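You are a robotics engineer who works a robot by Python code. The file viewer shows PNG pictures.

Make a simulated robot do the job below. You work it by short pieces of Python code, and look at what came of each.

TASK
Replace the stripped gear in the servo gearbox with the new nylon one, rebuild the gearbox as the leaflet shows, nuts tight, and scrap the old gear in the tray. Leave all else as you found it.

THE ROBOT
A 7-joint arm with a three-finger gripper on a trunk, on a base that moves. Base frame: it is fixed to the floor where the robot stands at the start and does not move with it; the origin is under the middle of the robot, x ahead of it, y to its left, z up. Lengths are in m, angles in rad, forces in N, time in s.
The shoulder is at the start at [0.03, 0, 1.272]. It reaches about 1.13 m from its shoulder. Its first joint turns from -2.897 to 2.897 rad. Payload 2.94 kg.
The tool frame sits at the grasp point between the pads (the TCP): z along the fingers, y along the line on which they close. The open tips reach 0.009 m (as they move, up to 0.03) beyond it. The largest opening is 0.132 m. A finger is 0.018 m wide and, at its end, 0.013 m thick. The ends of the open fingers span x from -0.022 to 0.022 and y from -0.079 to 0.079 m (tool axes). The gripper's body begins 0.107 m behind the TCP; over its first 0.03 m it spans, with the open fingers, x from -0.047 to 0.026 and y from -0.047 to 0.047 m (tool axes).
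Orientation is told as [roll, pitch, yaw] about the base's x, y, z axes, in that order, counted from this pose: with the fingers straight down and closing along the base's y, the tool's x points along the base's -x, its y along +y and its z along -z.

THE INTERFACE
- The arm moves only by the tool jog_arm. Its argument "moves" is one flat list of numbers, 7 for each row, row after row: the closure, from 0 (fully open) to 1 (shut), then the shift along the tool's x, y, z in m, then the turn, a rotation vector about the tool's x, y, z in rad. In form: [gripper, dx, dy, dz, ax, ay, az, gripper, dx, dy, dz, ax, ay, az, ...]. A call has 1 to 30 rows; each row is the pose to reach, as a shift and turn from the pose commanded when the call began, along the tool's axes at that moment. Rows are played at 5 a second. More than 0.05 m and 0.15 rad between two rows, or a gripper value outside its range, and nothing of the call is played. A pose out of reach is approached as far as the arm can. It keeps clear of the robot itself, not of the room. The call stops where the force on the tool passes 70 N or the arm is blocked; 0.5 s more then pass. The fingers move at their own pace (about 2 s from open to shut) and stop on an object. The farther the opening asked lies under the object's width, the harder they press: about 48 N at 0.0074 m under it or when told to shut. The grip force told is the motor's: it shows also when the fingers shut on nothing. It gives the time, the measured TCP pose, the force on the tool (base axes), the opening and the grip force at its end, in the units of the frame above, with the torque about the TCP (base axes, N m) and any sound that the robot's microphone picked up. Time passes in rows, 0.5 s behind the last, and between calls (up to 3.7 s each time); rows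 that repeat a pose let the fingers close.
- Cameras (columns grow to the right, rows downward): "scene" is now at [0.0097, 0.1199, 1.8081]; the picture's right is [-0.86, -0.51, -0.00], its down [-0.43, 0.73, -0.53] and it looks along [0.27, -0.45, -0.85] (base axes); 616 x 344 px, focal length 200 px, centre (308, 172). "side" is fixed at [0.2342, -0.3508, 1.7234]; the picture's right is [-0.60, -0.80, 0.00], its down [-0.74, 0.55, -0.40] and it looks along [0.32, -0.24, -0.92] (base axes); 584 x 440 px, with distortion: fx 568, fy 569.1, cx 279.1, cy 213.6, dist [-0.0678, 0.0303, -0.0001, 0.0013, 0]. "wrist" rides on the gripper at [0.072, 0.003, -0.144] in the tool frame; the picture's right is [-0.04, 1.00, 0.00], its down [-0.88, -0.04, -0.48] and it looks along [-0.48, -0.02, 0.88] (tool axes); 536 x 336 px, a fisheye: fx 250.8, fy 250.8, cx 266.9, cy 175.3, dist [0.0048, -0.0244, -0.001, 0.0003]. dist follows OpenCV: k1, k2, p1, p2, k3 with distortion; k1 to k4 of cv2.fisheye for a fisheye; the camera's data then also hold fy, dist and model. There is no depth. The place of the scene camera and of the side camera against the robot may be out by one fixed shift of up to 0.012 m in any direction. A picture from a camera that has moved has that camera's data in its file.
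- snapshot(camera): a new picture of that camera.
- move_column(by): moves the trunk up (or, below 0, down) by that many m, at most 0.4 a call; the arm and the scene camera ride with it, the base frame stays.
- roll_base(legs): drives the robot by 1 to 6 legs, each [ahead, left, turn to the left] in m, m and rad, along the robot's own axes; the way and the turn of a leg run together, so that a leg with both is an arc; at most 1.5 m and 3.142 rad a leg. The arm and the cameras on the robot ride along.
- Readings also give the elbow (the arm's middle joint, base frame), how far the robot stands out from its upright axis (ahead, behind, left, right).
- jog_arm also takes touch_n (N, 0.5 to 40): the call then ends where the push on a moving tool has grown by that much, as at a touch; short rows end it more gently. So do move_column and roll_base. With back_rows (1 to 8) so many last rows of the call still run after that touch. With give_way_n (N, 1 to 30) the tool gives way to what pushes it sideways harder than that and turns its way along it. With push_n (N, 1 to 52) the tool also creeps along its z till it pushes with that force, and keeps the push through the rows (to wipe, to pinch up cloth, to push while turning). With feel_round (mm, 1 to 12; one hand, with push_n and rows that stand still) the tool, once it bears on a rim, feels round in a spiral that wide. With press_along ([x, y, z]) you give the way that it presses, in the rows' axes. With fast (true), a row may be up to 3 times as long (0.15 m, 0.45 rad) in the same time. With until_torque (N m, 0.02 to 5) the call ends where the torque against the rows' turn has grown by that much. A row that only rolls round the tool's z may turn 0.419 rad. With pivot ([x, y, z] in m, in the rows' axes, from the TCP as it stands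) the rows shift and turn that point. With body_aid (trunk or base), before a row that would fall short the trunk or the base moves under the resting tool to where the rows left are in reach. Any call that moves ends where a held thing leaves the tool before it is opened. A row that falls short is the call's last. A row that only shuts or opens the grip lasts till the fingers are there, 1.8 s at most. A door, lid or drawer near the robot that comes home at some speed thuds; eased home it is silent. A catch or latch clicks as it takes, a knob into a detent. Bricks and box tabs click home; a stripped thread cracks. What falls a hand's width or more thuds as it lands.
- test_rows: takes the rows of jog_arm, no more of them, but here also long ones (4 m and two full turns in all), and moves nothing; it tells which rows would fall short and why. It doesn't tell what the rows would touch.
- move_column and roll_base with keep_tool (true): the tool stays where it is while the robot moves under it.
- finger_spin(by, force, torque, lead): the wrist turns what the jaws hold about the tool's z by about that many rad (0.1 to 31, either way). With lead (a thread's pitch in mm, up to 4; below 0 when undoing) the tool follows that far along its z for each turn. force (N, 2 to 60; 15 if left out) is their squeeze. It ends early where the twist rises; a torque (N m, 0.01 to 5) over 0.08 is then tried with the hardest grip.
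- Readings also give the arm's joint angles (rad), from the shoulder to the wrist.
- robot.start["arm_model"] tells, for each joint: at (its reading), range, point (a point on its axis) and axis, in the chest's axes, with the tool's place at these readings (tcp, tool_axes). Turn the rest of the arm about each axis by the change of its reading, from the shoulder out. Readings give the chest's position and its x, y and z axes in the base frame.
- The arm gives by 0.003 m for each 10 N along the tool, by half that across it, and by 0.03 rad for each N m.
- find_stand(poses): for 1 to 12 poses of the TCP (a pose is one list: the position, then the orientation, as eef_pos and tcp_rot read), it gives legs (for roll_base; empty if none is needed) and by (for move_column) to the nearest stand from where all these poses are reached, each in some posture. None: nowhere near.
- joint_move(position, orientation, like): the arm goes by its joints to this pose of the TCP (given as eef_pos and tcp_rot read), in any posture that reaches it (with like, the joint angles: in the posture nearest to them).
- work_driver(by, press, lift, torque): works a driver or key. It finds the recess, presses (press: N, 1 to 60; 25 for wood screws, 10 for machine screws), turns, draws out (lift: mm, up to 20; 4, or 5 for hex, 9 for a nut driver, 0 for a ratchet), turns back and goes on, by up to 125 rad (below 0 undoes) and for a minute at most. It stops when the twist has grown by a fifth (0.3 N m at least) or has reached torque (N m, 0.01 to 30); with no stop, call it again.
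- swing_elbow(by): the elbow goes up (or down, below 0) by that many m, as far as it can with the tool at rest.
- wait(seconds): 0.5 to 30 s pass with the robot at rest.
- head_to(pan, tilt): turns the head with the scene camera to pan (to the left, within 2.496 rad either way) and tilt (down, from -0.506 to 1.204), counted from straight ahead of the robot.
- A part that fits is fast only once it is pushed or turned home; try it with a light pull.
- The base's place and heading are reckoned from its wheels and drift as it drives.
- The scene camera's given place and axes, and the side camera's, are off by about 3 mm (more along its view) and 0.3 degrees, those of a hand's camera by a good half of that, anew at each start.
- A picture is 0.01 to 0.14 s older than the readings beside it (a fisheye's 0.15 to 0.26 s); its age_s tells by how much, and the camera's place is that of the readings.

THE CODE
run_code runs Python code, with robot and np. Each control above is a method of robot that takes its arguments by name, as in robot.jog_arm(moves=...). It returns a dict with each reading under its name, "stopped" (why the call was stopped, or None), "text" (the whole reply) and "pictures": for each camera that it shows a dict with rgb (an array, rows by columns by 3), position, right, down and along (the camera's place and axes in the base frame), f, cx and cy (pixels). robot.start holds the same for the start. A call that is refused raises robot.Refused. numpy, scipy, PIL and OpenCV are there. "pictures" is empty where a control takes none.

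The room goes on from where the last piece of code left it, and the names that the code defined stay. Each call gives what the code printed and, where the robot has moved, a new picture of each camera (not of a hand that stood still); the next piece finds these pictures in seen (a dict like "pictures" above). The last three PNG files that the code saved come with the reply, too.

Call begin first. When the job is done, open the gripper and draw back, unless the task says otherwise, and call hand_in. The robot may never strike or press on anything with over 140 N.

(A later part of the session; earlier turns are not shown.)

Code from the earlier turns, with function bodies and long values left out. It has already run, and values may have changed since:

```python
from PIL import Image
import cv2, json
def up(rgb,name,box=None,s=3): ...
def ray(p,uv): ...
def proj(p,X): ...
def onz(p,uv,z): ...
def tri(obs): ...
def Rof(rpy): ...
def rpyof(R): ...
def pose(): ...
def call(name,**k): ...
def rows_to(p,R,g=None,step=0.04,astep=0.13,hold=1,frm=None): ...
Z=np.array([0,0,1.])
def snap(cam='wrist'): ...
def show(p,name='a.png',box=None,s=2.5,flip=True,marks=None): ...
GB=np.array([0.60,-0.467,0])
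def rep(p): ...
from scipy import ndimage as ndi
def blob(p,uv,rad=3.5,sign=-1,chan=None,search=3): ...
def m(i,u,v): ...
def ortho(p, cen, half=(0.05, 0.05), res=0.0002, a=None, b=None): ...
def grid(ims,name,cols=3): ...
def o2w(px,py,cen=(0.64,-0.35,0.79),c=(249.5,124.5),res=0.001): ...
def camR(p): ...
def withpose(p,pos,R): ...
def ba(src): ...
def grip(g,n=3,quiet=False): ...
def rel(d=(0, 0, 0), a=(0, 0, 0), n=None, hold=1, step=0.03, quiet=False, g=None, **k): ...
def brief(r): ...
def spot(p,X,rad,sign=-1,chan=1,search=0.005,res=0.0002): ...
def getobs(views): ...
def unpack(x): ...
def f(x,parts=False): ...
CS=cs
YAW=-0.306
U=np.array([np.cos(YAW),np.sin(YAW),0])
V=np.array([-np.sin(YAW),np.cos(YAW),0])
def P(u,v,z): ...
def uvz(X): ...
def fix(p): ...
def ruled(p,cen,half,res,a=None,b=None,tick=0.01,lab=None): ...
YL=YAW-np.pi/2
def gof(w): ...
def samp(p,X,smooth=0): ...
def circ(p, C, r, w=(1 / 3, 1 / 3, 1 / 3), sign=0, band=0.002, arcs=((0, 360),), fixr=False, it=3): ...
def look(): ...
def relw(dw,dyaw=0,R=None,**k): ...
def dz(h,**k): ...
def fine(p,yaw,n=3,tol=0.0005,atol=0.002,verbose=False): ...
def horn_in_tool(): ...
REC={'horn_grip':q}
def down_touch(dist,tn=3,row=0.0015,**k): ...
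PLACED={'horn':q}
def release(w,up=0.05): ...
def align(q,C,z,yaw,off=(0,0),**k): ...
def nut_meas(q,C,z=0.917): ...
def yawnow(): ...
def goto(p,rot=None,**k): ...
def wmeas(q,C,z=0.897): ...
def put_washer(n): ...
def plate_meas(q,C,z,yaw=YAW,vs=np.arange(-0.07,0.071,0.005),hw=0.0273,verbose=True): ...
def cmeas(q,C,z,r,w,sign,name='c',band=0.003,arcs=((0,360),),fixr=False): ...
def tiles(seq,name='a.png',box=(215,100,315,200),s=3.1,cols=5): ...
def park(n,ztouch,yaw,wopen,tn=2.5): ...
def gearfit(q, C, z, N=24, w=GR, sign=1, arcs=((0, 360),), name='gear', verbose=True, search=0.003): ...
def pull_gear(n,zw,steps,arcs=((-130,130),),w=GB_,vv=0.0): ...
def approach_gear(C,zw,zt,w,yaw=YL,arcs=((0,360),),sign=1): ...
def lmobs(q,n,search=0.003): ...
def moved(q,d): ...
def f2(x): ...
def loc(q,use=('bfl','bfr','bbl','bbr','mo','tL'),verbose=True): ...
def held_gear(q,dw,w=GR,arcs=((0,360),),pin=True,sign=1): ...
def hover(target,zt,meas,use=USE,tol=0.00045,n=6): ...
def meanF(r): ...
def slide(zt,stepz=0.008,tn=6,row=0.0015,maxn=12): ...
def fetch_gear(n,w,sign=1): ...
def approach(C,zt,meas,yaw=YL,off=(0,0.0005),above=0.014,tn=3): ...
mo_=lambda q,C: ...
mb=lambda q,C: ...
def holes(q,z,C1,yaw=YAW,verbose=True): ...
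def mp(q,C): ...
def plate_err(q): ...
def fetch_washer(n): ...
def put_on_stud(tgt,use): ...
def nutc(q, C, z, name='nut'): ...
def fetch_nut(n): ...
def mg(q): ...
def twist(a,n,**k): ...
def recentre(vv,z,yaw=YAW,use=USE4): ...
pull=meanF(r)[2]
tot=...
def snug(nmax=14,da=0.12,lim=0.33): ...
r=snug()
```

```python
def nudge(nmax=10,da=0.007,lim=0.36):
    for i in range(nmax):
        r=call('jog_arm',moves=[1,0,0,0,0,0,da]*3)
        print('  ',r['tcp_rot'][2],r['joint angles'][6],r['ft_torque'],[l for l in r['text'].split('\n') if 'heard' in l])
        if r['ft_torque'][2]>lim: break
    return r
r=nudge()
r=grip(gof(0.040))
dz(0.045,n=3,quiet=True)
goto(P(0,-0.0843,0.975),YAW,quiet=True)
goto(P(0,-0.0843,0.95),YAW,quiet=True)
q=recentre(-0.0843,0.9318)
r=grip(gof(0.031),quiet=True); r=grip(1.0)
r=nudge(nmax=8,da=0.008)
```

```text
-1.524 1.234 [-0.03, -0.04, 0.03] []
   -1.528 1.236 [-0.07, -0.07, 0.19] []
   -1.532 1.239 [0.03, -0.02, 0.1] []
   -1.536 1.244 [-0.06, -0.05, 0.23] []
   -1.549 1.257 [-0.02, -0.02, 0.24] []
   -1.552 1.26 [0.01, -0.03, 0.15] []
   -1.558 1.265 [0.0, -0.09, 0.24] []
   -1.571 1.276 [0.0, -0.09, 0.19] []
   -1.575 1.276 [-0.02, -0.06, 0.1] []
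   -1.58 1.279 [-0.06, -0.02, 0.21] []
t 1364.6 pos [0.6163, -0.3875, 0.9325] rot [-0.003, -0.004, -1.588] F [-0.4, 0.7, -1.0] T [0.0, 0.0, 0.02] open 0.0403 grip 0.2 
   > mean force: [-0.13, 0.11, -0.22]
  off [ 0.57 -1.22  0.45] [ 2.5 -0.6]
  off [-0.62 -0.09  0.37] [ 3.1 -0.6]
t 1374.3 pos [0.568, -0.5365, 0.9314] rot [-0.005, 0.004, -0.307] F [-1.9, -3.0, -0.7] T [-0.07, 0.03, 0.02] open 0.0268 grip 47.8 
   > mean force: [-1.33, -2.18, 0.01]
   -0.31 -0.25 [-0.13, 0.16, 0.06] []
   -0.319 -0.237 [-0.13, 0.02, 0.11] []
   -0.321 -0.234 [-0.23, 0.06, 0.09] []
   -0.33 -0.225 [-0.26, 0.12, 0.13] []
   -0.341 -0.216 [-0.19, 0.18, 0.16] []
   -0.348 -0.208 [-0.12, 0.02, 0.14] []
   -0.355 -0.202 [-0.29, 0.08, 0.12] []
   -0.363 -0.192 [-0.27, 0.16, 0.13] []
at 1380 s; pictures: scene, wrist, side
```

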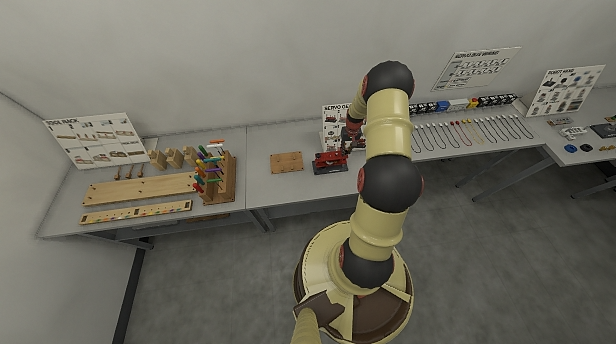

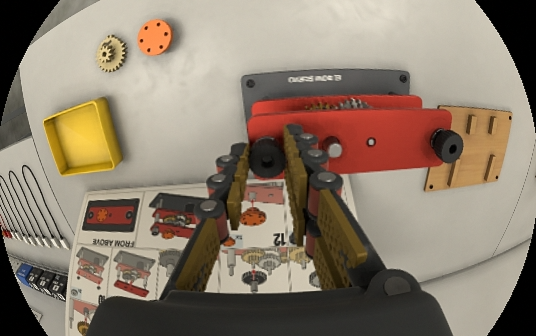

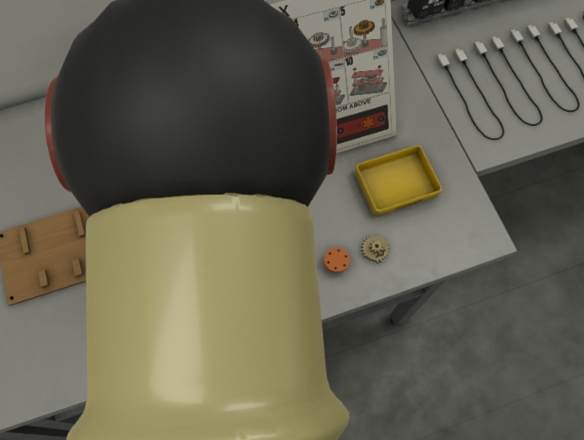

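```python
def knurl(q,vv,ztop=0.917,N=None,ret=False):
    t,Rt=q['T']; C=t+Rt@np.array([0.0,0.0006,t[2]-ztop])
    a0=np.arctan2(Rt[:,0]@V,Rt[:,0]@U); th=a0+np.radians(np.arange(-55,55,0.5)); zs=np.linspace(-0.009,-0.003,7)
    X=C+0.0135*(np.cos(th)[:,None]*U+np.sin(th)[:,None]*V)[:,None]+zs[None,:,None]*Z
    I=samp(q,X).mean(2).mean(1); I=I-ndi.gaussian_filter1d(I,12); wn=np.hanning(len(I))
    if N is None: return {n:round(abs((I*wn*np.exp(-1j*n*th)).sum())/wn.sum(),2) for n in range(20,62,4)}
    c=(I*wn*np.exp(-1j*N*th)).sum()/wn.sum(); return -np.angle(c)/N,abs(c)
q=look(); print(knurl(q,0)); print(knurl(REC['nutR_grip'],0)); print(knurl(REC['nutL_grip'],0))
seq=[q]
for i in range(6):
    r=call('jog_arm',moves=[1,0,0,0,0,0,0.025]*2); q=look(); seq.append(q); print(r['tcp_rot'],r['ft_torque'],r['force'],[l for l in r['text'].split('\n') if 'heard' in l])
    if r['ft_torque'][2]>0.4: break
for N in (32,36,40): print(N,[(round(rpyof(x['T'][1])[2],3),*np.round(knurl(x,0,N=N),3)) for x in seq])
grid([cv2.resize(np.clip(x['rgb'][128:183,240:295].astype(float)*3,0,255).astype(np.uint8),None,fx=7,fy=7,interpolation=cv2.INTER_CUBIC) for x in seq],'a.png',4)
```

```text
{20: np.float64(0.56), 24: np.float64(0.43), 28: np.float64(0.62), 32: np.float64(0.84), 36: np.float64(0.11), 40: np.float64(0.39), 44: np.float64(0.21), 48: np.float64(0.23), 52: np.float64(0.16), 56: np.float64(0.1), 60: np.float64(0.14)}
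{20: np.float64(0.43), 24: np.float64(0.93), 28: np.float64(1.01), 32: np.float64(1.13), 36: np.float64(0.48), 40: np.float64(0.18), 44: np.float64(0.16), 48: np.float64(0.21), 52: np.float64(0.17), 56: np.float64(0.32), 60: np.float64(0.26)}
{20: np.float64(0.18), 24: np.float64(0.83), 28: np.float64(0.63), 32: np.float64(0.39), 36: np.float64(0.4), 40: np.float64(0.03), 44: np.float64(0.07), 48: np.float64(0.06), 52: np.float64(0.14), 56: np.float64(0.18), 60: np.float64(0.04)}
[-0.005, 0.002, -0.381] [-0.23, 0.06, 0.28] [-2.8, -5.3, -0.5] []
[-0.006, 0.003, -0.409] [-0.07, 0.01, 0.28] [-3.0, -6.0, 0.1] []
[-0.006, -0.002, -0.433] [-0.01, 0.13, 0.29] [-2.8, -6.0, 0.2] []
[-0.004, 0.0, -0.46] [-0.28, 0.1, 0.32] [-4.3, -6.1, -0.8] []
[-0.006, 0.001, -0.484] [-0.3, 0.05, 0.25] [-3.5, -5.4, -0.8] []
[-0.005, 0.001, -0.509] [-0.08, -0.03, 0.3] [-2.9, -7.2, -0.2] []
32 [(np.float64(-0.364), np.float64(0.04), np.float64(0.842)), (np.float64(-0.381), np.float64(0.023), np.float64(0.931)), (np.float64(-0.409), np.float64(0.01), np.float64(0.845)), (np.float64(-0.432), np.float64(-0.003), np.float64(0.708)), (np.float64(-0.459), np.float64(-0.024), np.float64(0.616)), (np.float64(-0.484), np.float64(-0.047), np.float64(0.747)), (np.float64(-0.509), np.float64(-0.068), np.float64(0.861))]
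36 [(np.float64(-0.364), np.float64(-0.0), np.float64(0.111)), (np.float64(-0.381), np.float64(0.022), np.float64(0.177)), (np.float64(-0.409), np.float64(0.002), np.float64(0.402)), (np.float64(-0.432), np.float64(-0.007), np.float64(0.271)), (np.float64(-0.459), np.float64(-0.026), np.float64(0.377)), (np.float64(-0.484), np.float64(-0.048), np.float64(0.428)), (np.float64(-0.509), np.float64(-0.067), np.float64(0.62))]
40 [(np.float64(-0.364), np.float64(-0.06), np.float64(0.39)), (np.float64(-0.381), np.float64(0.078), np.float64(0.253)), (np.float64(-0.409), np.float64(-0.0), np.float64(0.107)), (np.float64(-0.432), np.float64(0.012), np.float64(0.19)), (np.float64(-0.459), np.float64(-0.042), np.float64(0.188)), (np.float64(-0.484), np.float64(-0.051), np.float64(0.129)), (np.float64(-0.509), np.float64(-0.075), np.float64(0.25))]
at 1383 s; pictures: scene, wrist, side, a.png
```

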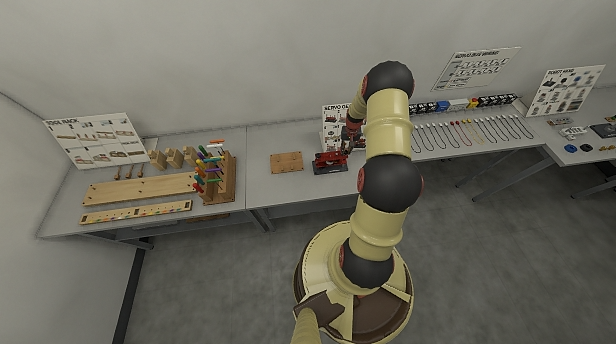

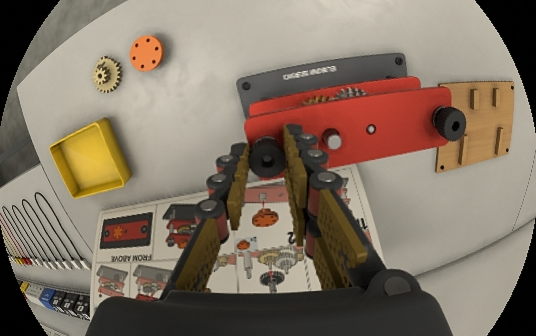

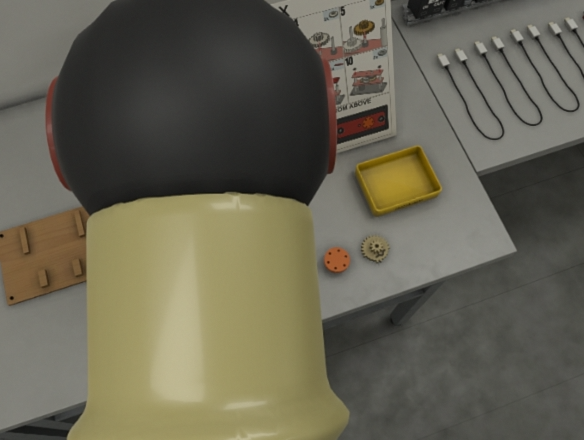

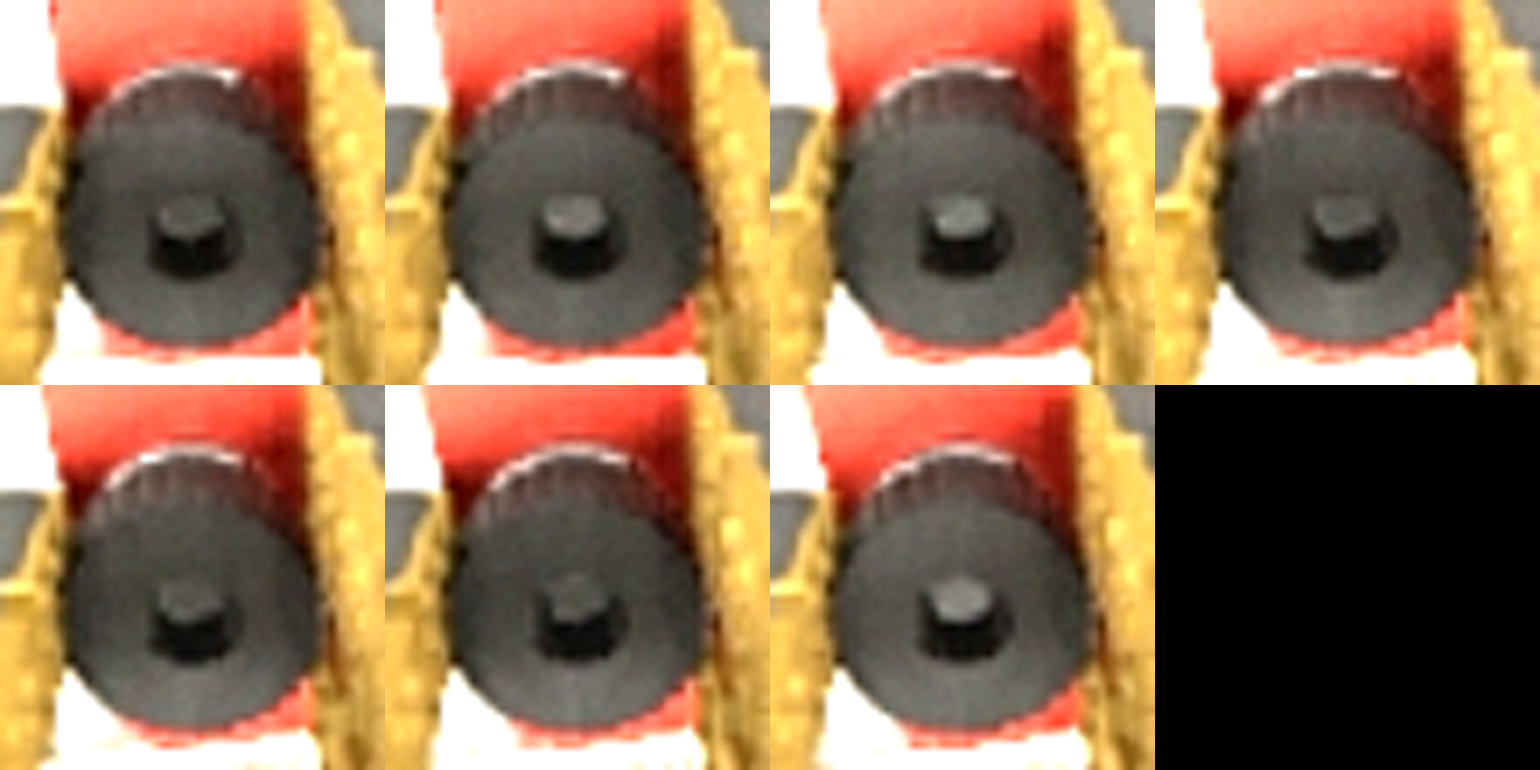

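```python
def tq(a,n):
    out=[]
    for i in range(n):
        r=call('jog_arm',moves=[1,0,0,0,0,0,a]*3); out.append(r['ft_torque'][2])
        print('  ',r['tcp_rot'][2],r['ft_torque'],meanF(r),[l for l in r['text'].split('\n') if 'heard' in l])
        if abs(r['ft_torque'][2])>0.42: break
    return out
r=relw(np.array([-0.0003,-0.0007,0]),hold=2)
a=tq(-0.045,3); b=tq(0.045,3); print(a,b)
```

```text
t 1384.0 pos [0.5685, -0.5366, 0.9313] rot [-0.005, 0.0, -0.514] F [-2.0, -4.6, -0.8] T [-0.04, -0.01, 0.12] open 0.0268 grip 48.0 
   > mean force: [-1.89, -3.52, -0.41]
   -0.483 [0.0, -0.06, -0.22] [-1.29 -2.73 -0.22] []
   -0.439 [-0.01, -0.07, -0.17] [-1.52 -2.79  0.19] []
   -0.388 [-0.04, -0.05, -0.2] [-1.94 -1.81 -0.37] []
   -0.417 [0.02, -0.04, 0.27] [-0.41 -3.05 -0.72] []
   -0.464 [-0.02, -0.11, 0.23] [-1.5  -2.94  0.43] []
   -0.512 [-0.04, -0.08, 0.21] [-2.33 -3.09 -0.56] []
[-0.22, -0.17, -0.2] [0.27, 0.23, 0.21]
at 1388 s; pictures: scene, wrist, side
```

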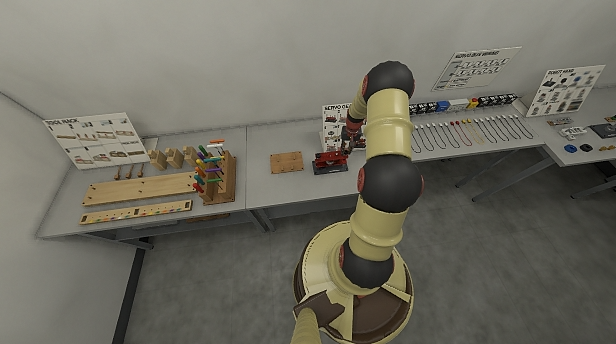

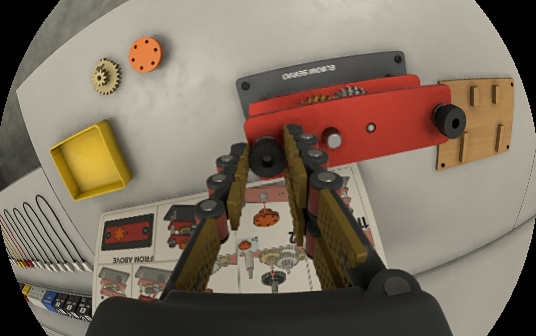

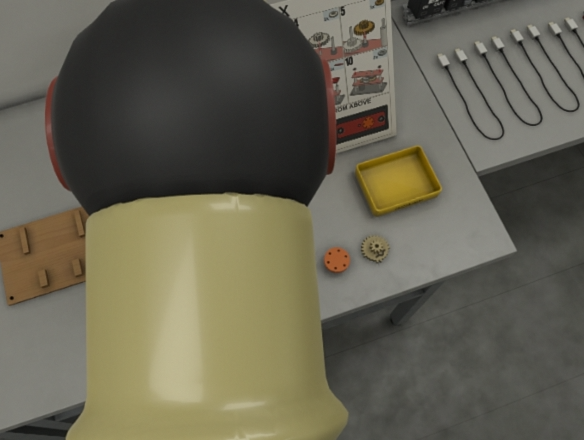

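```python
r=call('jog_arm',moves=[1,0,0,0,0,0,0.04]*3); brief(r)
r=grip(gof(0.040))
dz(0.045,n=3,quiet=True)
C=PLACED['horn']['T'][0]*[1,1,0]
goto(C+0.975*Z,YL,quiet=True,g=gof(0.060))
goto(C+0.86*Z,YL,quiet=True,hold=3)
def hornm(q,C,z):
    C=np.array([C[0],C[1],z]); C,r_,e_=circ(q,C,0.0216,(1,0,-1),-1,band=0.004,arcs=((140,400),))
    hs=[spot(q,C+0.0160*(V*np.cos(k*np.pi/3)+U*np.sin(k*np.pi/3)),0.0022,search=0.003)[0] for k in range(6)]
    C2=np.mean(hs,0); t,Rt=q['T']; d=hs[0]-hs[3]
    print('horn',(uvz(C2)*1000).round(2),'rim',(uvz(C)*1000).round(1),'R',round(np.mean([np.linalg.norm(h-C2) for h in hs])*1000,2),'ang',round(np.degrees(np.arctan2(-d@U,d@V)),1),'in tool',(Rt.T@(C2-t)*1000).round(2),'tilt',(rpyof(Rt)[:2]*1000).round(1)); return C2
r,q,C=approach(C,0.817,lambda q,C:hornm(q,C,0.799),off=(0,0.0005),above=0.016)
assert not r['stopped']
zs=[q['T'][0][2]]
r=grip(gof(0.048),quiet=True); zs.append(look()['T'][0][2]); r=grip(gof(0.040),quiet=True); zs.append(look()['T'][0][2]); r=grip(gof(0.033))
q=look(); zs.append(q['T'][0][2]); DH=np.mean(zs)-0.799; print(zs,DH); hornm(q,C,0.799)
dz(0.02,n=4,quiet=True)
goto(pose()[0]*[1,1,0]+0.985*Z,quiet=True,step=0.03)
goto(P(0,-0.034,0.985),YL,quiet=True,step=0.03)
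goto(P(0,-0.034,0.96),YL,hold=3,step=0.01)
def mg(q,D=None):
    t,Rt=q['T']; C0=t+Rt@np.array([0,0.0005,D or DH]); return hornm(q,C0,C0[2])+Rt[:,2]*0.02
q=loc(look(),('s1',)); mg(q)
x=loc(REC['horn_grip'],('s1',)); print(uvz(mg(x,0.018)))
tiles([q,REC['horn_grip']],box=(205,60,330,230),s=4)
```

```text
t 1388.9 pos [0.5692, -0.5367, 0.9323] rot [-0.005, 0.001, -0.548] F [-2.3, -1.8, 0.5] T [-0.03, -0.12, 0.23] open 0.0268 grip 47.9 
   > mean force: [-2.44, -3.01, -0.45]
t 1390.3 pos [0.5694, -0.5369, 0.9322] rot [-0.003, 0.001, -0.558] F [-0.1, -0.2, -0.2] T [0.02, -0.01, -0.01] open 0.0402 grip 0.2 
   > mean force: [-0.84, -0.8, -0.86]
horn [-114.61 -204.21  799.  ] rim [-114.5 -203.9  799. ] R 16.21 ang -0.7 in tool [-1.33 -0.19 60.06] tilt [-1.6 -4.3]
horn [-114.6  -204.24  799.  ] rim [-114.5 -203.9  799. ] R 16.15 ang -0.9 in tool [ 0.75 -0.   34.34] tilt [-3.2 -2.1]
t 1399.4 pos [0.4247, -0.6165, 0.8176] rot [-0.003, -0.002, -1.879] F [0.0, 0.5, 0.8] T [0.04, -0.02, -0.02] open 0.0603 grip 0.1 
   > mean force: [0.76, 0.02, -0.02]
horn [-114.76 -204.46  799.  ] rim [-114.7 -204.1  799. ] R 15.98 ang -0.7 in tool [ 0.51  0.05 17.92] tilt [-3.7 -2.2]
  tcp [-0.1147 -0.2049  0.8169]
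t 1403.8 pos [0.4241, -0.6159, 0.8188] rot [0.002, -0.002, -1.881] F [-0.1, 0.3, 0.1] T [-0.01, -0.01, 0.02] open 0.0426 grip 44.2 
   > mean force: [0.14, 0.0, 0.02]
[np.float64(0.8169195354957195), np.float64(0.8182157892764235), np.float64(0.8184079723318674), np.float64(0.8180898811099573)] 0.018908294553491856
horn [-114.01 -203.54  799.  ] rim [-113.9 -203.2  799. ] R 16.16 ang -0.3 in tool [ 0.73  0.5  19.09] tilt [ 0.4 -1.6]
t 1410.3 pos [0.5844, -0.4872, 0.9625] rot [-0.004, -0.001, -1.871] F [0.3, -0.5, 0.3] T [-0.01, 0.0, -0.02] open 0.0426 grip 44.2 
   > mean force: [0.07, 0.23, -0.54]
  loc {'s1': 0.2} d [ 0.6 -0.1 -0.  -0.  -0.1 -0. ]
horn [  0.48 -32.19 943.17] rim [  0.4 -32.3 943.2] R 16.1 ang 0.1 in tool [ 0.72  0.52 18.91] tilt [-3.4 -0.8]
  loc {'s1': 0.0} d [ 0.   0.1 -0.   0.  -0.  -0. ]
horn [  0.83 -34.95 914.92] rim [  0.8 -34.8 914.9] R 16.12 ang 0.1 in tool [-0.56  0.6  18.  ] tilt [-4.6  3.2]
[ 0.0007 -0.0349  0.8949]
at 1410 s; pictures: scene, wrist, side, a.png
```

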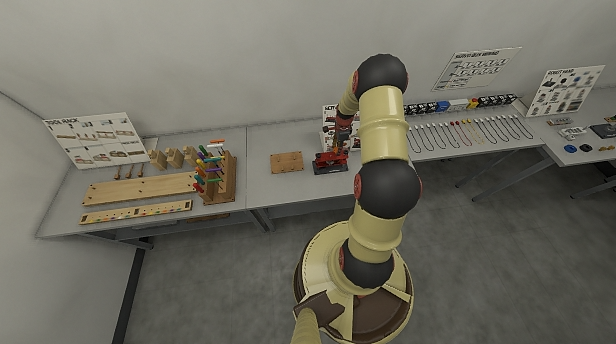

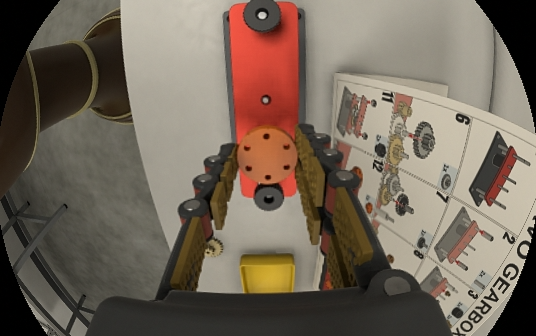

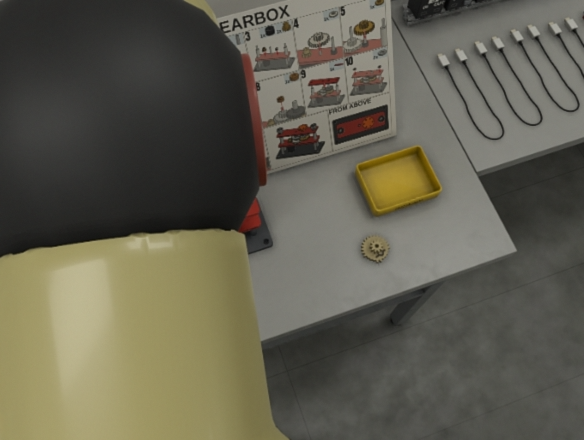

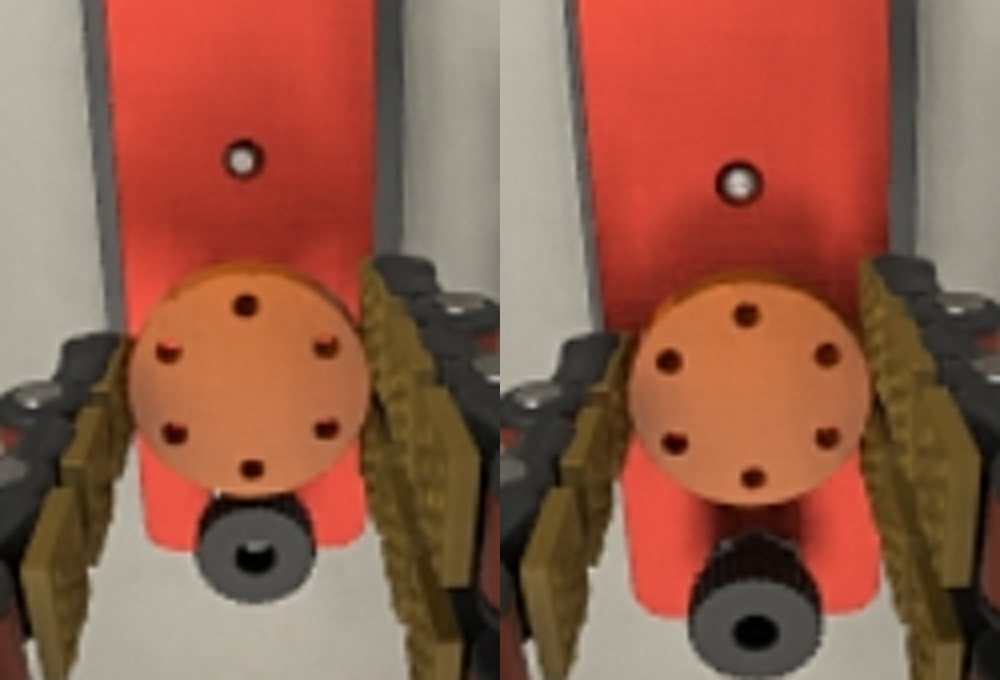

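```python
q,C=hover(P(0.00035,-0.0347,0),0.9068+0.02+DH+0.002,mg,('s1',))
r=rel((0,0,0.016),n=16,hold=0,touch_n=5)
q=loc(look(),('s1',)); mg(q); r=call('wait',seconds=0.6); brief(r); print('top',q['T'][0][2]-DH)
```

```text
horn [  0.48 -32.19 943.17] rim [  0.4 -32.3 943.2] R 16.1 ang 0.1 in tool [ 0.72  0.52 18.91] tilt [-3.4 -0.8]
   -> err U,V,z [ -0.06  -2.49 -14.37]
horn [  0.25 -35.4  928.06] rim [  0.3 -35.6 928.1] R 16.1 ang 0.1 in tool [ 0.77  0.52 18.91] tilt [-4.6 -0.4]
   -> err U,V,z [0.19 0.71 0.74]
horn [  0.42 -34.68 928.09] rim [  0.5 -34.8 928.1] R 16.11 ang 0.1 in tool [ 0.77  0.52 18.91] tilt [-4.5 -0.3]
   -> err U,V,z [ 0.02 -0.01  0.71]
t 1416.3 pos [0.5837, -0.4899, 0.9339] rot [-0.006, -0.001, -1.871] F [-0.5, 1.4, 0.1] T [0.02, 0.1, 0.0] open 0.0426 grip 43.8 STOP
   > heard: snap
   > stopped in row 16: the force on the tool changed by as much as was asked; the commanded pose now lies on the row's line, as far along as the tool got
  loc {'s1': 0.2} d [ 0.5 -0.1 -0.  -0.  -0.  -0. ]
horn [  0.28 -34.79 914.65] rim [  0.2 -34.9 914.6] R 16.11 ang 0.2 in tool [ 0.84  0.51 18.91] tilt [-5.7  0. ]
t 1416.9 pos [0.5838, -0.4897, 0.934] rot [-0.006, -0.003, -1.871] F [-1.7, -1.0, -1.1] T [-0.02, 0.08, 0.02] open 0.0426 grip 44.9 
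   > mean force: [-1.69, 0.05, -0.21]
top 0.9146496785158648
at 1417 s; pictures: scene, wrist, side
```

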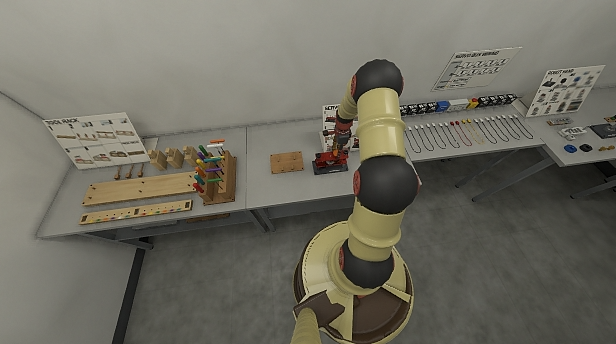

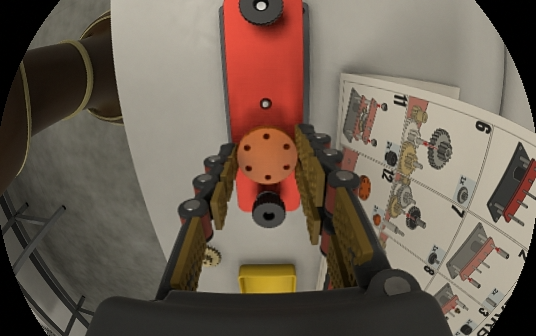

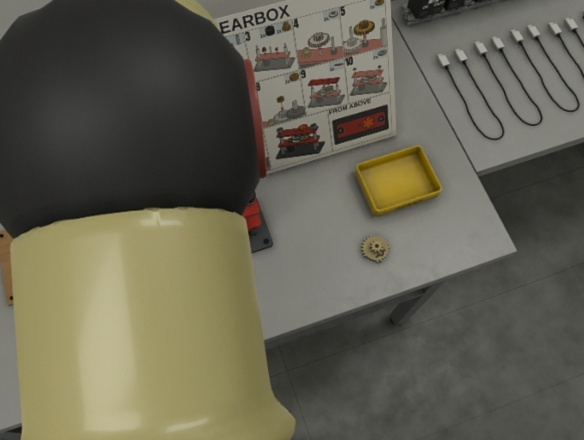

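```python
r=dz(-0.002,n=3,hold=3)
r=dz(0.002,n=3,hold=3)
r=dz(0.0013,n=3,hold=3)
r=dz(-0.0016,n=3,hold=3)
r=grip(gof(0.060))
qa=look(); dz(0.05,n=4,hold=3); qb=loc(look(),('s1',)); hornm(qb,P(0,-0.0347,0),0.915)
C=PLACED['old']['T'][0]*[1,1,0]
goto(C+0.985*Z,YL,quiet=True,g=gof(0.066))
goto(C+0.86*Z,YL,quiet=True,hold=3)
q=look(); gearfit(q,C,0.787,w=(1,0,-1),arcs=((-200,30),))
Image.fromarray(ruled(q,P(-0.04,-0.35,0.781),(0.13,0.12),0.0003,tick=0.02)).save('a.png')
```

```text
t 1418.1 pos [0.5839, -0.4896, 0.9338] rot [-0.007, -0.003, -1.87] F [-3.9, -0.8, 5.3] T [-0.06, 0.15, -0.01] open 0.0426 grip 43.8 
   > mean force: [-3.44, -0.66, 4.31]
t 1419.4 pos [0.5838, -0.4896, 0.9339] rot [-0.007, -0.005, -1.87] F [-2.2, -1.0, 0.5] T [-0.06, 0.09, 0.01] open 0.0426 grip 43.8 
   > mean force: [-2.76, -1.27, 0.3]
t 1420.7 pos [0.5838, -0.4895, 0.9343] rot [-0.006, -0.004, -1.87] F [-1.9, -1.8, -2.7] T [-0.07, 0.15, 0.01] open 0.0426 grip 44.5 
   > mean force: [-1.99, -1.6, -2.42]
t 1422.0 pos [0.5838, -0.4895, 0.9342] rot [-0.006, -0.004, -1.87] F [-2.2, -1.7, -1.2] T [-0.04, 0.05, -0.06] open 0.0426 grip 43.2 
   > mean force: [-2.12, -1.56, -0.9]
t 1423.4 pos [0.5846, -0.4895, 0.9332] rot [-0.006, -0.001, -1.873] F [1.2, 0.2, 0.0] T [0.01, 0.02, 0.01] open 0.0604 grip 0.1 
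   > mean force: [-0.57, -0.8, -0.26]
t 1425.1 pos [0.5834, -0.4882, 0.9861] rot [-0.006, -0.001, -1.873] F [-0.2, 0.1, 0.1] T [-0.01, 0.05, 0.02] open 0.0604 grip 0.0 
   > mean force: [-0.16, 0.11, 0.2]
  loc {'s1': 0.2} d [ 1.2 -0.1 -0.  -0.  -0.1 -0. ]
horn [ -0.21 -34.66 915.  ] rim [ -0.6 -35.  915. ] R 16.15 ang 0.0 in tool [ 0.15  0.29 70.45] tilt [-6.5 -1.8]
gear [-115.32 -277.18  787.  ] phase -0.03 ncc 0.88 in tool [ 1.42  0.64 74.52] tilt [-3.5 -3.9] yaw-YL deg -0.26
at 1429 s; pictures: scene, wrist, side, a.png
```

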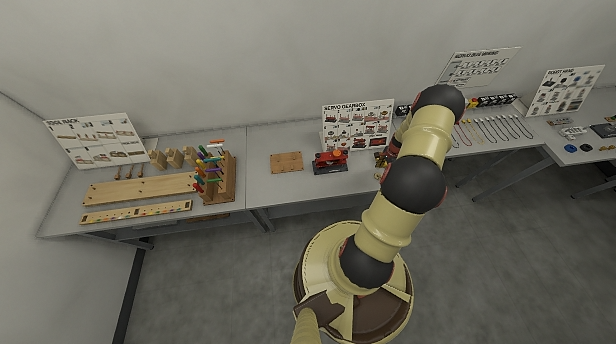

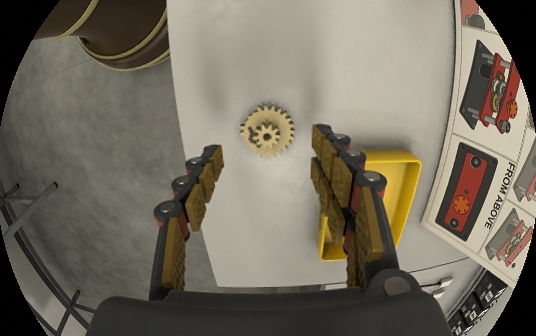

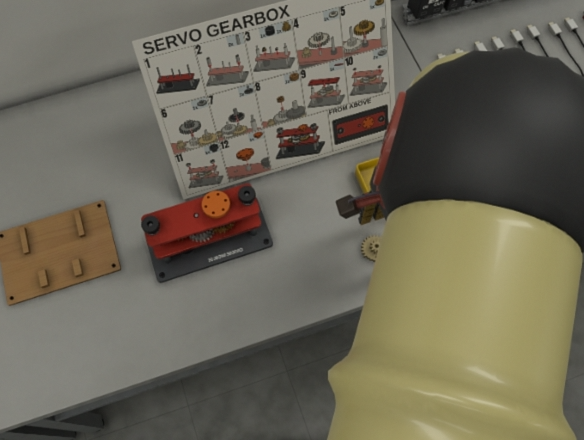

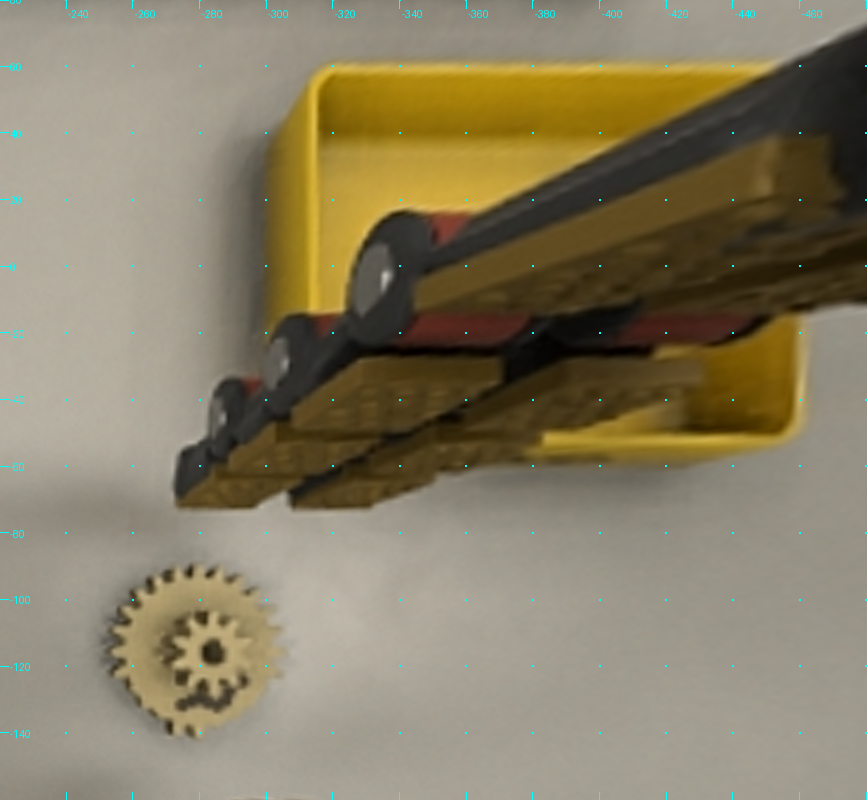

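```python
r,q,C,ph=approach_gear(C,0.787,0.8105,(1,0,-1),arcs=((-200,30),))
assert not r['stopped']
r=grip(gof(0.056),quiet=True); r=grip(gof(0.048),quiet=True); r=grip(gof(0.0435))
dz(0.02,n=4,quiet=True)
goto(pose()[0]*[1,1,0]+0.90*Z,quiet=True,step=0.03)
TR=P(-0.010,-0.364,0)
goto(P(-0.06,-0.33,0.90),YAW,quiet=True,step=0.03,astep=0.1)
goto(TR+0.88*Z,YAW,hold=3,step=0.02)
q=look(); print(uvz(q['T'][0]))
grid([ruled(q,TR+z*Z,(0.085,0.07),0.00025,tick=0.02) for z in (0.781,0.806)],'a.png')
```

```text
gear [-115.33 -277.2   787.  ] phase 0.03 ncc 0.88 in tool [ 1.39  0.64 74.52] tilt [-3.5 -3.9] yaw-YL deg -0.26
gear [-114.12 -277.55  787.  ] phase 0.02 ncc 0.9 in tool [ 1.29  1.56 38.51] tilt [ 2.6 -1.5] yaw-YL deg 0.31
t 1432.7 pos [0.4021, -0.6866, 0.8083] rot [0.003, -0.002, -1.871] F [0.2, -0.2, -0.7] T [-0.02, 0.03, 0.01] open 0.0662 grip 0.2 
   > mean force: [-0.21, -0.14, -0.06]
gear [-113.85 -276.51  787.  ] phase -0.07 ncc 0.91 in tool [ 1.76  1.31 21.82] tilt [ 2.4 -2.2] yaw-YL deg 0.28
[-0.1152 -0.2782  0.8088]
gear [-114.14 -277.54  787.  ] phase 0.07 ncc 0.91 in tool [-0.   -0.17 24.08] tilt [ 3.2 -2.4] yaw-YL deg 0.37
[-0.1141 -0.2775  0.8111]
t 1437.4 pos [0.4034, -0.6851, 0.812] rot [0.002, -0.002, -1.87] F [0.2, 1.0, 1.9] T [-0.05, -0.04, 0.03] open 0.0502 grip 28.0 
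   > mean force: [-0.04, -0.03, 0.87]
t 1445.1 pos [0.4776, -0.7995, 0.8781] rot [-0.003, -0.001, -0.309] F [0.2, 0.6, 0.3] T [-0.01, 0.0, 0.01] open 0.0502 grip 28.0 
   > mean force: [-0.24, -0.42, -0.11]
[-0.0085 -0.3633  0.8777]
at 1445 s; pictures: scene, wrist, side, a.png
```

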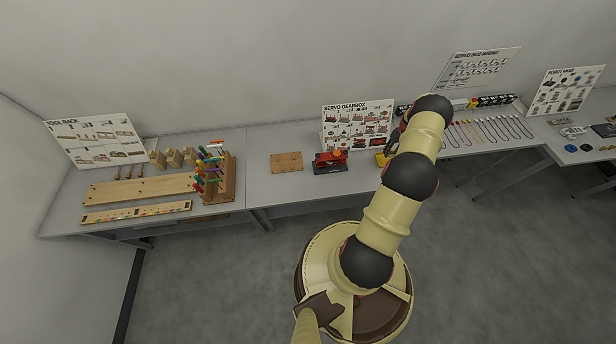

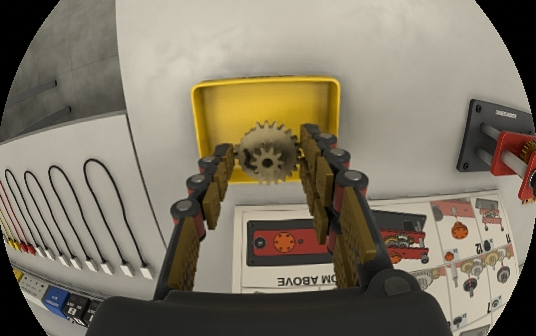

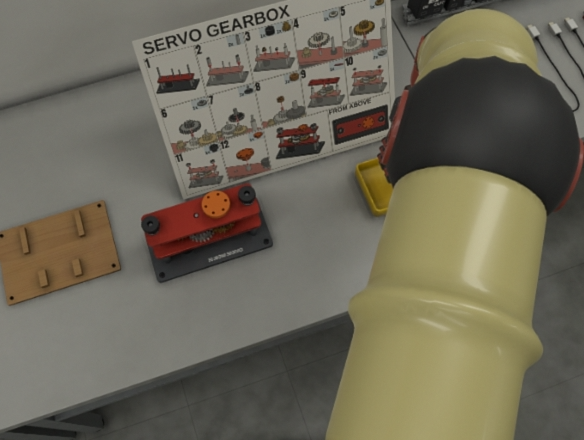

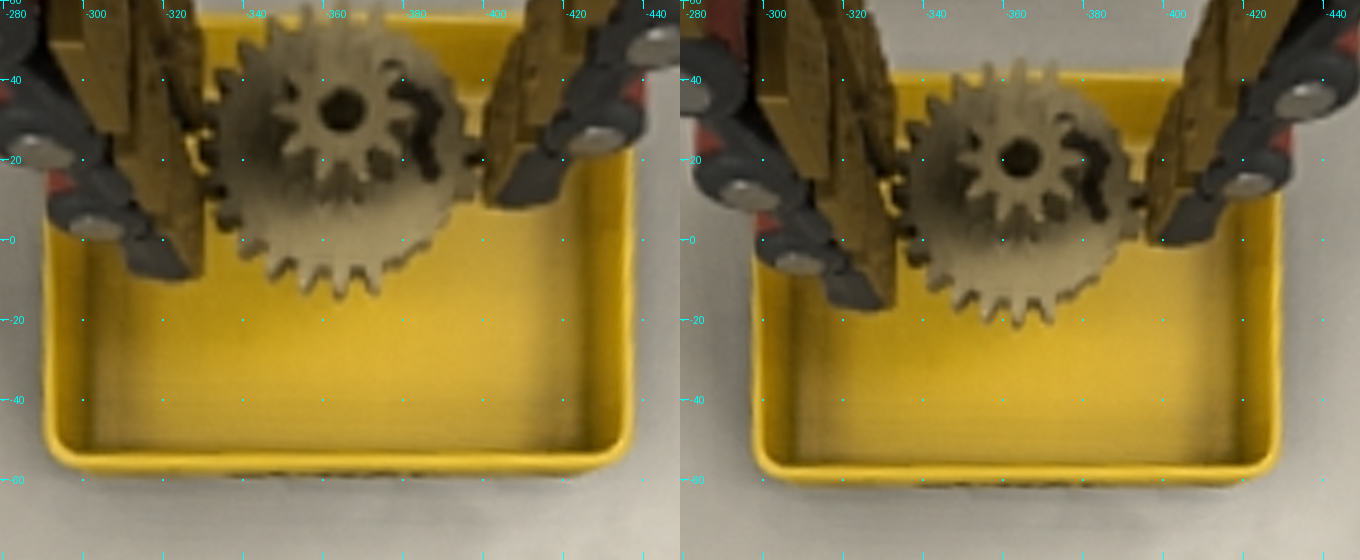

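```python
r=rel((0,0,0.052),n=11,hold=1,touch_n=4)
if not r['stopped']: r=down_touch(0.018,tn=2.5,row=0.001)
q=look(); print(uvz(q['T'][0]))
if r['stopped'] and q['T'][0][2]<0.817:
    r=grip(gof(0.061)); dz(0.02,n=3,quiet=True); dz(0.08,n=3,hold=3); q=look(); show(q,'a.png',(170,40,370,210),4)
```

```text
t 1447.9 pos [0.4772, -0.7988, 0.826] rot [-0.003, -0.001, -0.309] F [-0.3, -0.5, -0.6] T [-0.05, 0.05, 0.03] open 0.0502 grip 27.5 
t 1451.0 pos [0.4773, -0.7987, 0.8149] rot [-0.001, -0.001, -0.309] F [-0.4, 0.2, 0.3] T [-0.04, -0.01, 0.0] open 0.0502 grip 27.9 STOP
   > stopped in row 13: the force on the tool changed by as much as was asked; the commanded pose now lies on the row's line, as far along as the tool got
[-0.0086 -0.3622  0.8152]
t 1452.2 pos [0.4776, -0.799, 0.8147] rot [0.001, 0.001, -0.303] F [0.2, 0.0, 0.2] T [-0.02, 0.01, -0.03] open 0.0609 grip 0.2 
   > mean force: [-0.12, -0.16, 0.2]
t 1454.6 pos [0.4754, -0.7998, 0.9169] rot [0.001, 0.001, -0.303] F [-0.9, -0.2, 0.0] T [0.01, 0.03, 0.0] open 0.0609 grip 0.0 
   > mean force: [-0.27, 0.28, 0.05]
at 1455 s; pictures: scene, wrist, side, a.png
```

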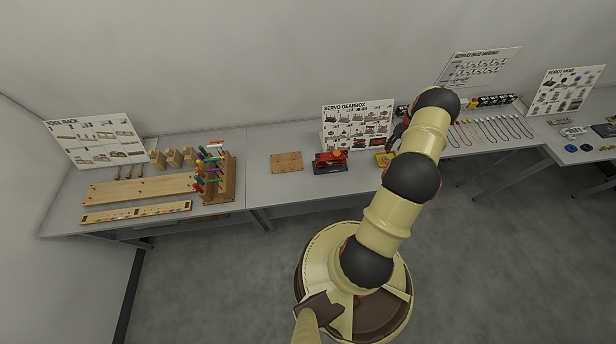

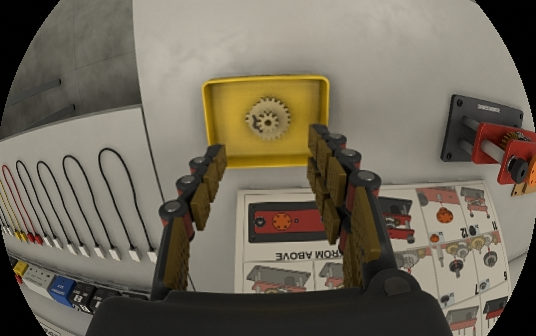

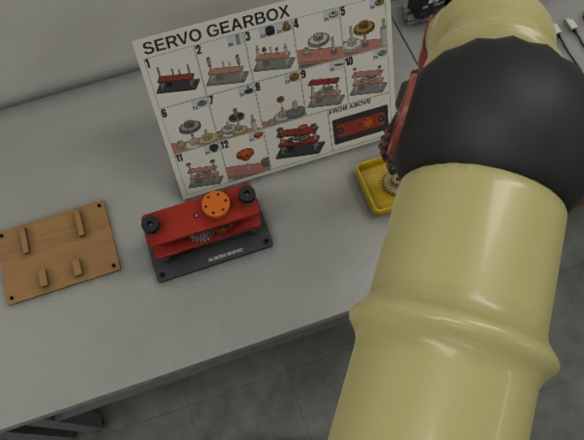

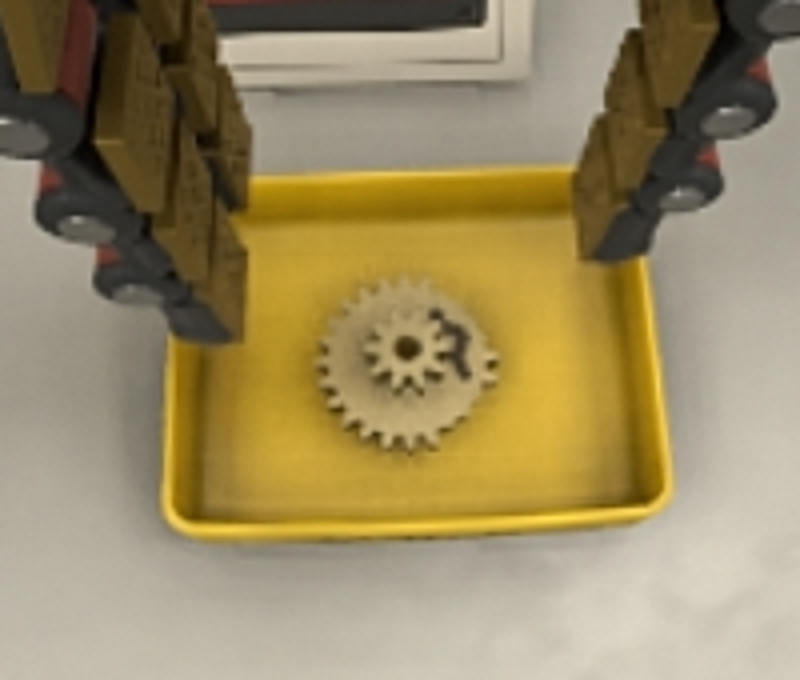

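```python
goto(pose()[0]*[1,1,0]+1.03*Z-0.04*U,g=0.0,quiet=True)
r=goto(GB-0.11*U+1.06*Z,YAW); print(r['joint angles'])
r=call('joint_move',position=list(GB-0.11*U+1.02*Z),orientation=[0,-0.9,YAW],like=[0.55,-0.45,1.55,1.7,-0.3,-0.5,0.1]); brief(r); print(r['joint angles'])
r=goto([0.5137,-0.4402,0.915],Rof([0,-0.9,YAW]),step=0.02,hold=4,touch_n=5); print(r['joint angles'])
q=look()
Image.fromarray(np.concatenate([ruled(x,P(0,-0.008,0.875),(0.105,0.05),0.00014,-V,Z) for x in (loc(q,('bfl','bfr')),CS[13])],0)).save('a.png')
```

```text
t 1458.5 pos [0.496, -0.4373, 1.0606] rot [-0.001, -0.003, -0.303] F [0.1, -0.3, -0.7] T [0.02, 0.0, 0.01] open 0.132 grip 0.1 
[0.471, 0.113, 0.665, 1.749, -0.002, 0.609, -0.171]
t 1461.0 pos [0.4953, -0.433, 1.022] rot [0.004, -0.899, -0.309] F [-1.1, 0.8, -0.2] T [0.0, 0.03, 0.0] open 0.132 grip 0.0 
[0.593, -0.225, 1.068, 2.065, -0.372, -0.679, 0.112]
t 1466.3 pos [0.5131, -0.441, 0.9126] rot [-0.009, -0.902, -0.298] F [-0.9, 0.4, -0.1] T [-0.01, 0.02, 0.01] open 0.132 grip 0.0 
   > mean force: [-0.15, -0.04, -0.15]
[0.579, 0.04, 1.253, 1.798, -0.286, -0.857, 0.012]
  loc {'bfl': 1.0, 'bfr': 0.4} d [ 0.6  0.1  0.3  0.3 -0.3 -0.1]
at 1466 s; pictures: scene, wrist, side, a.png
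```

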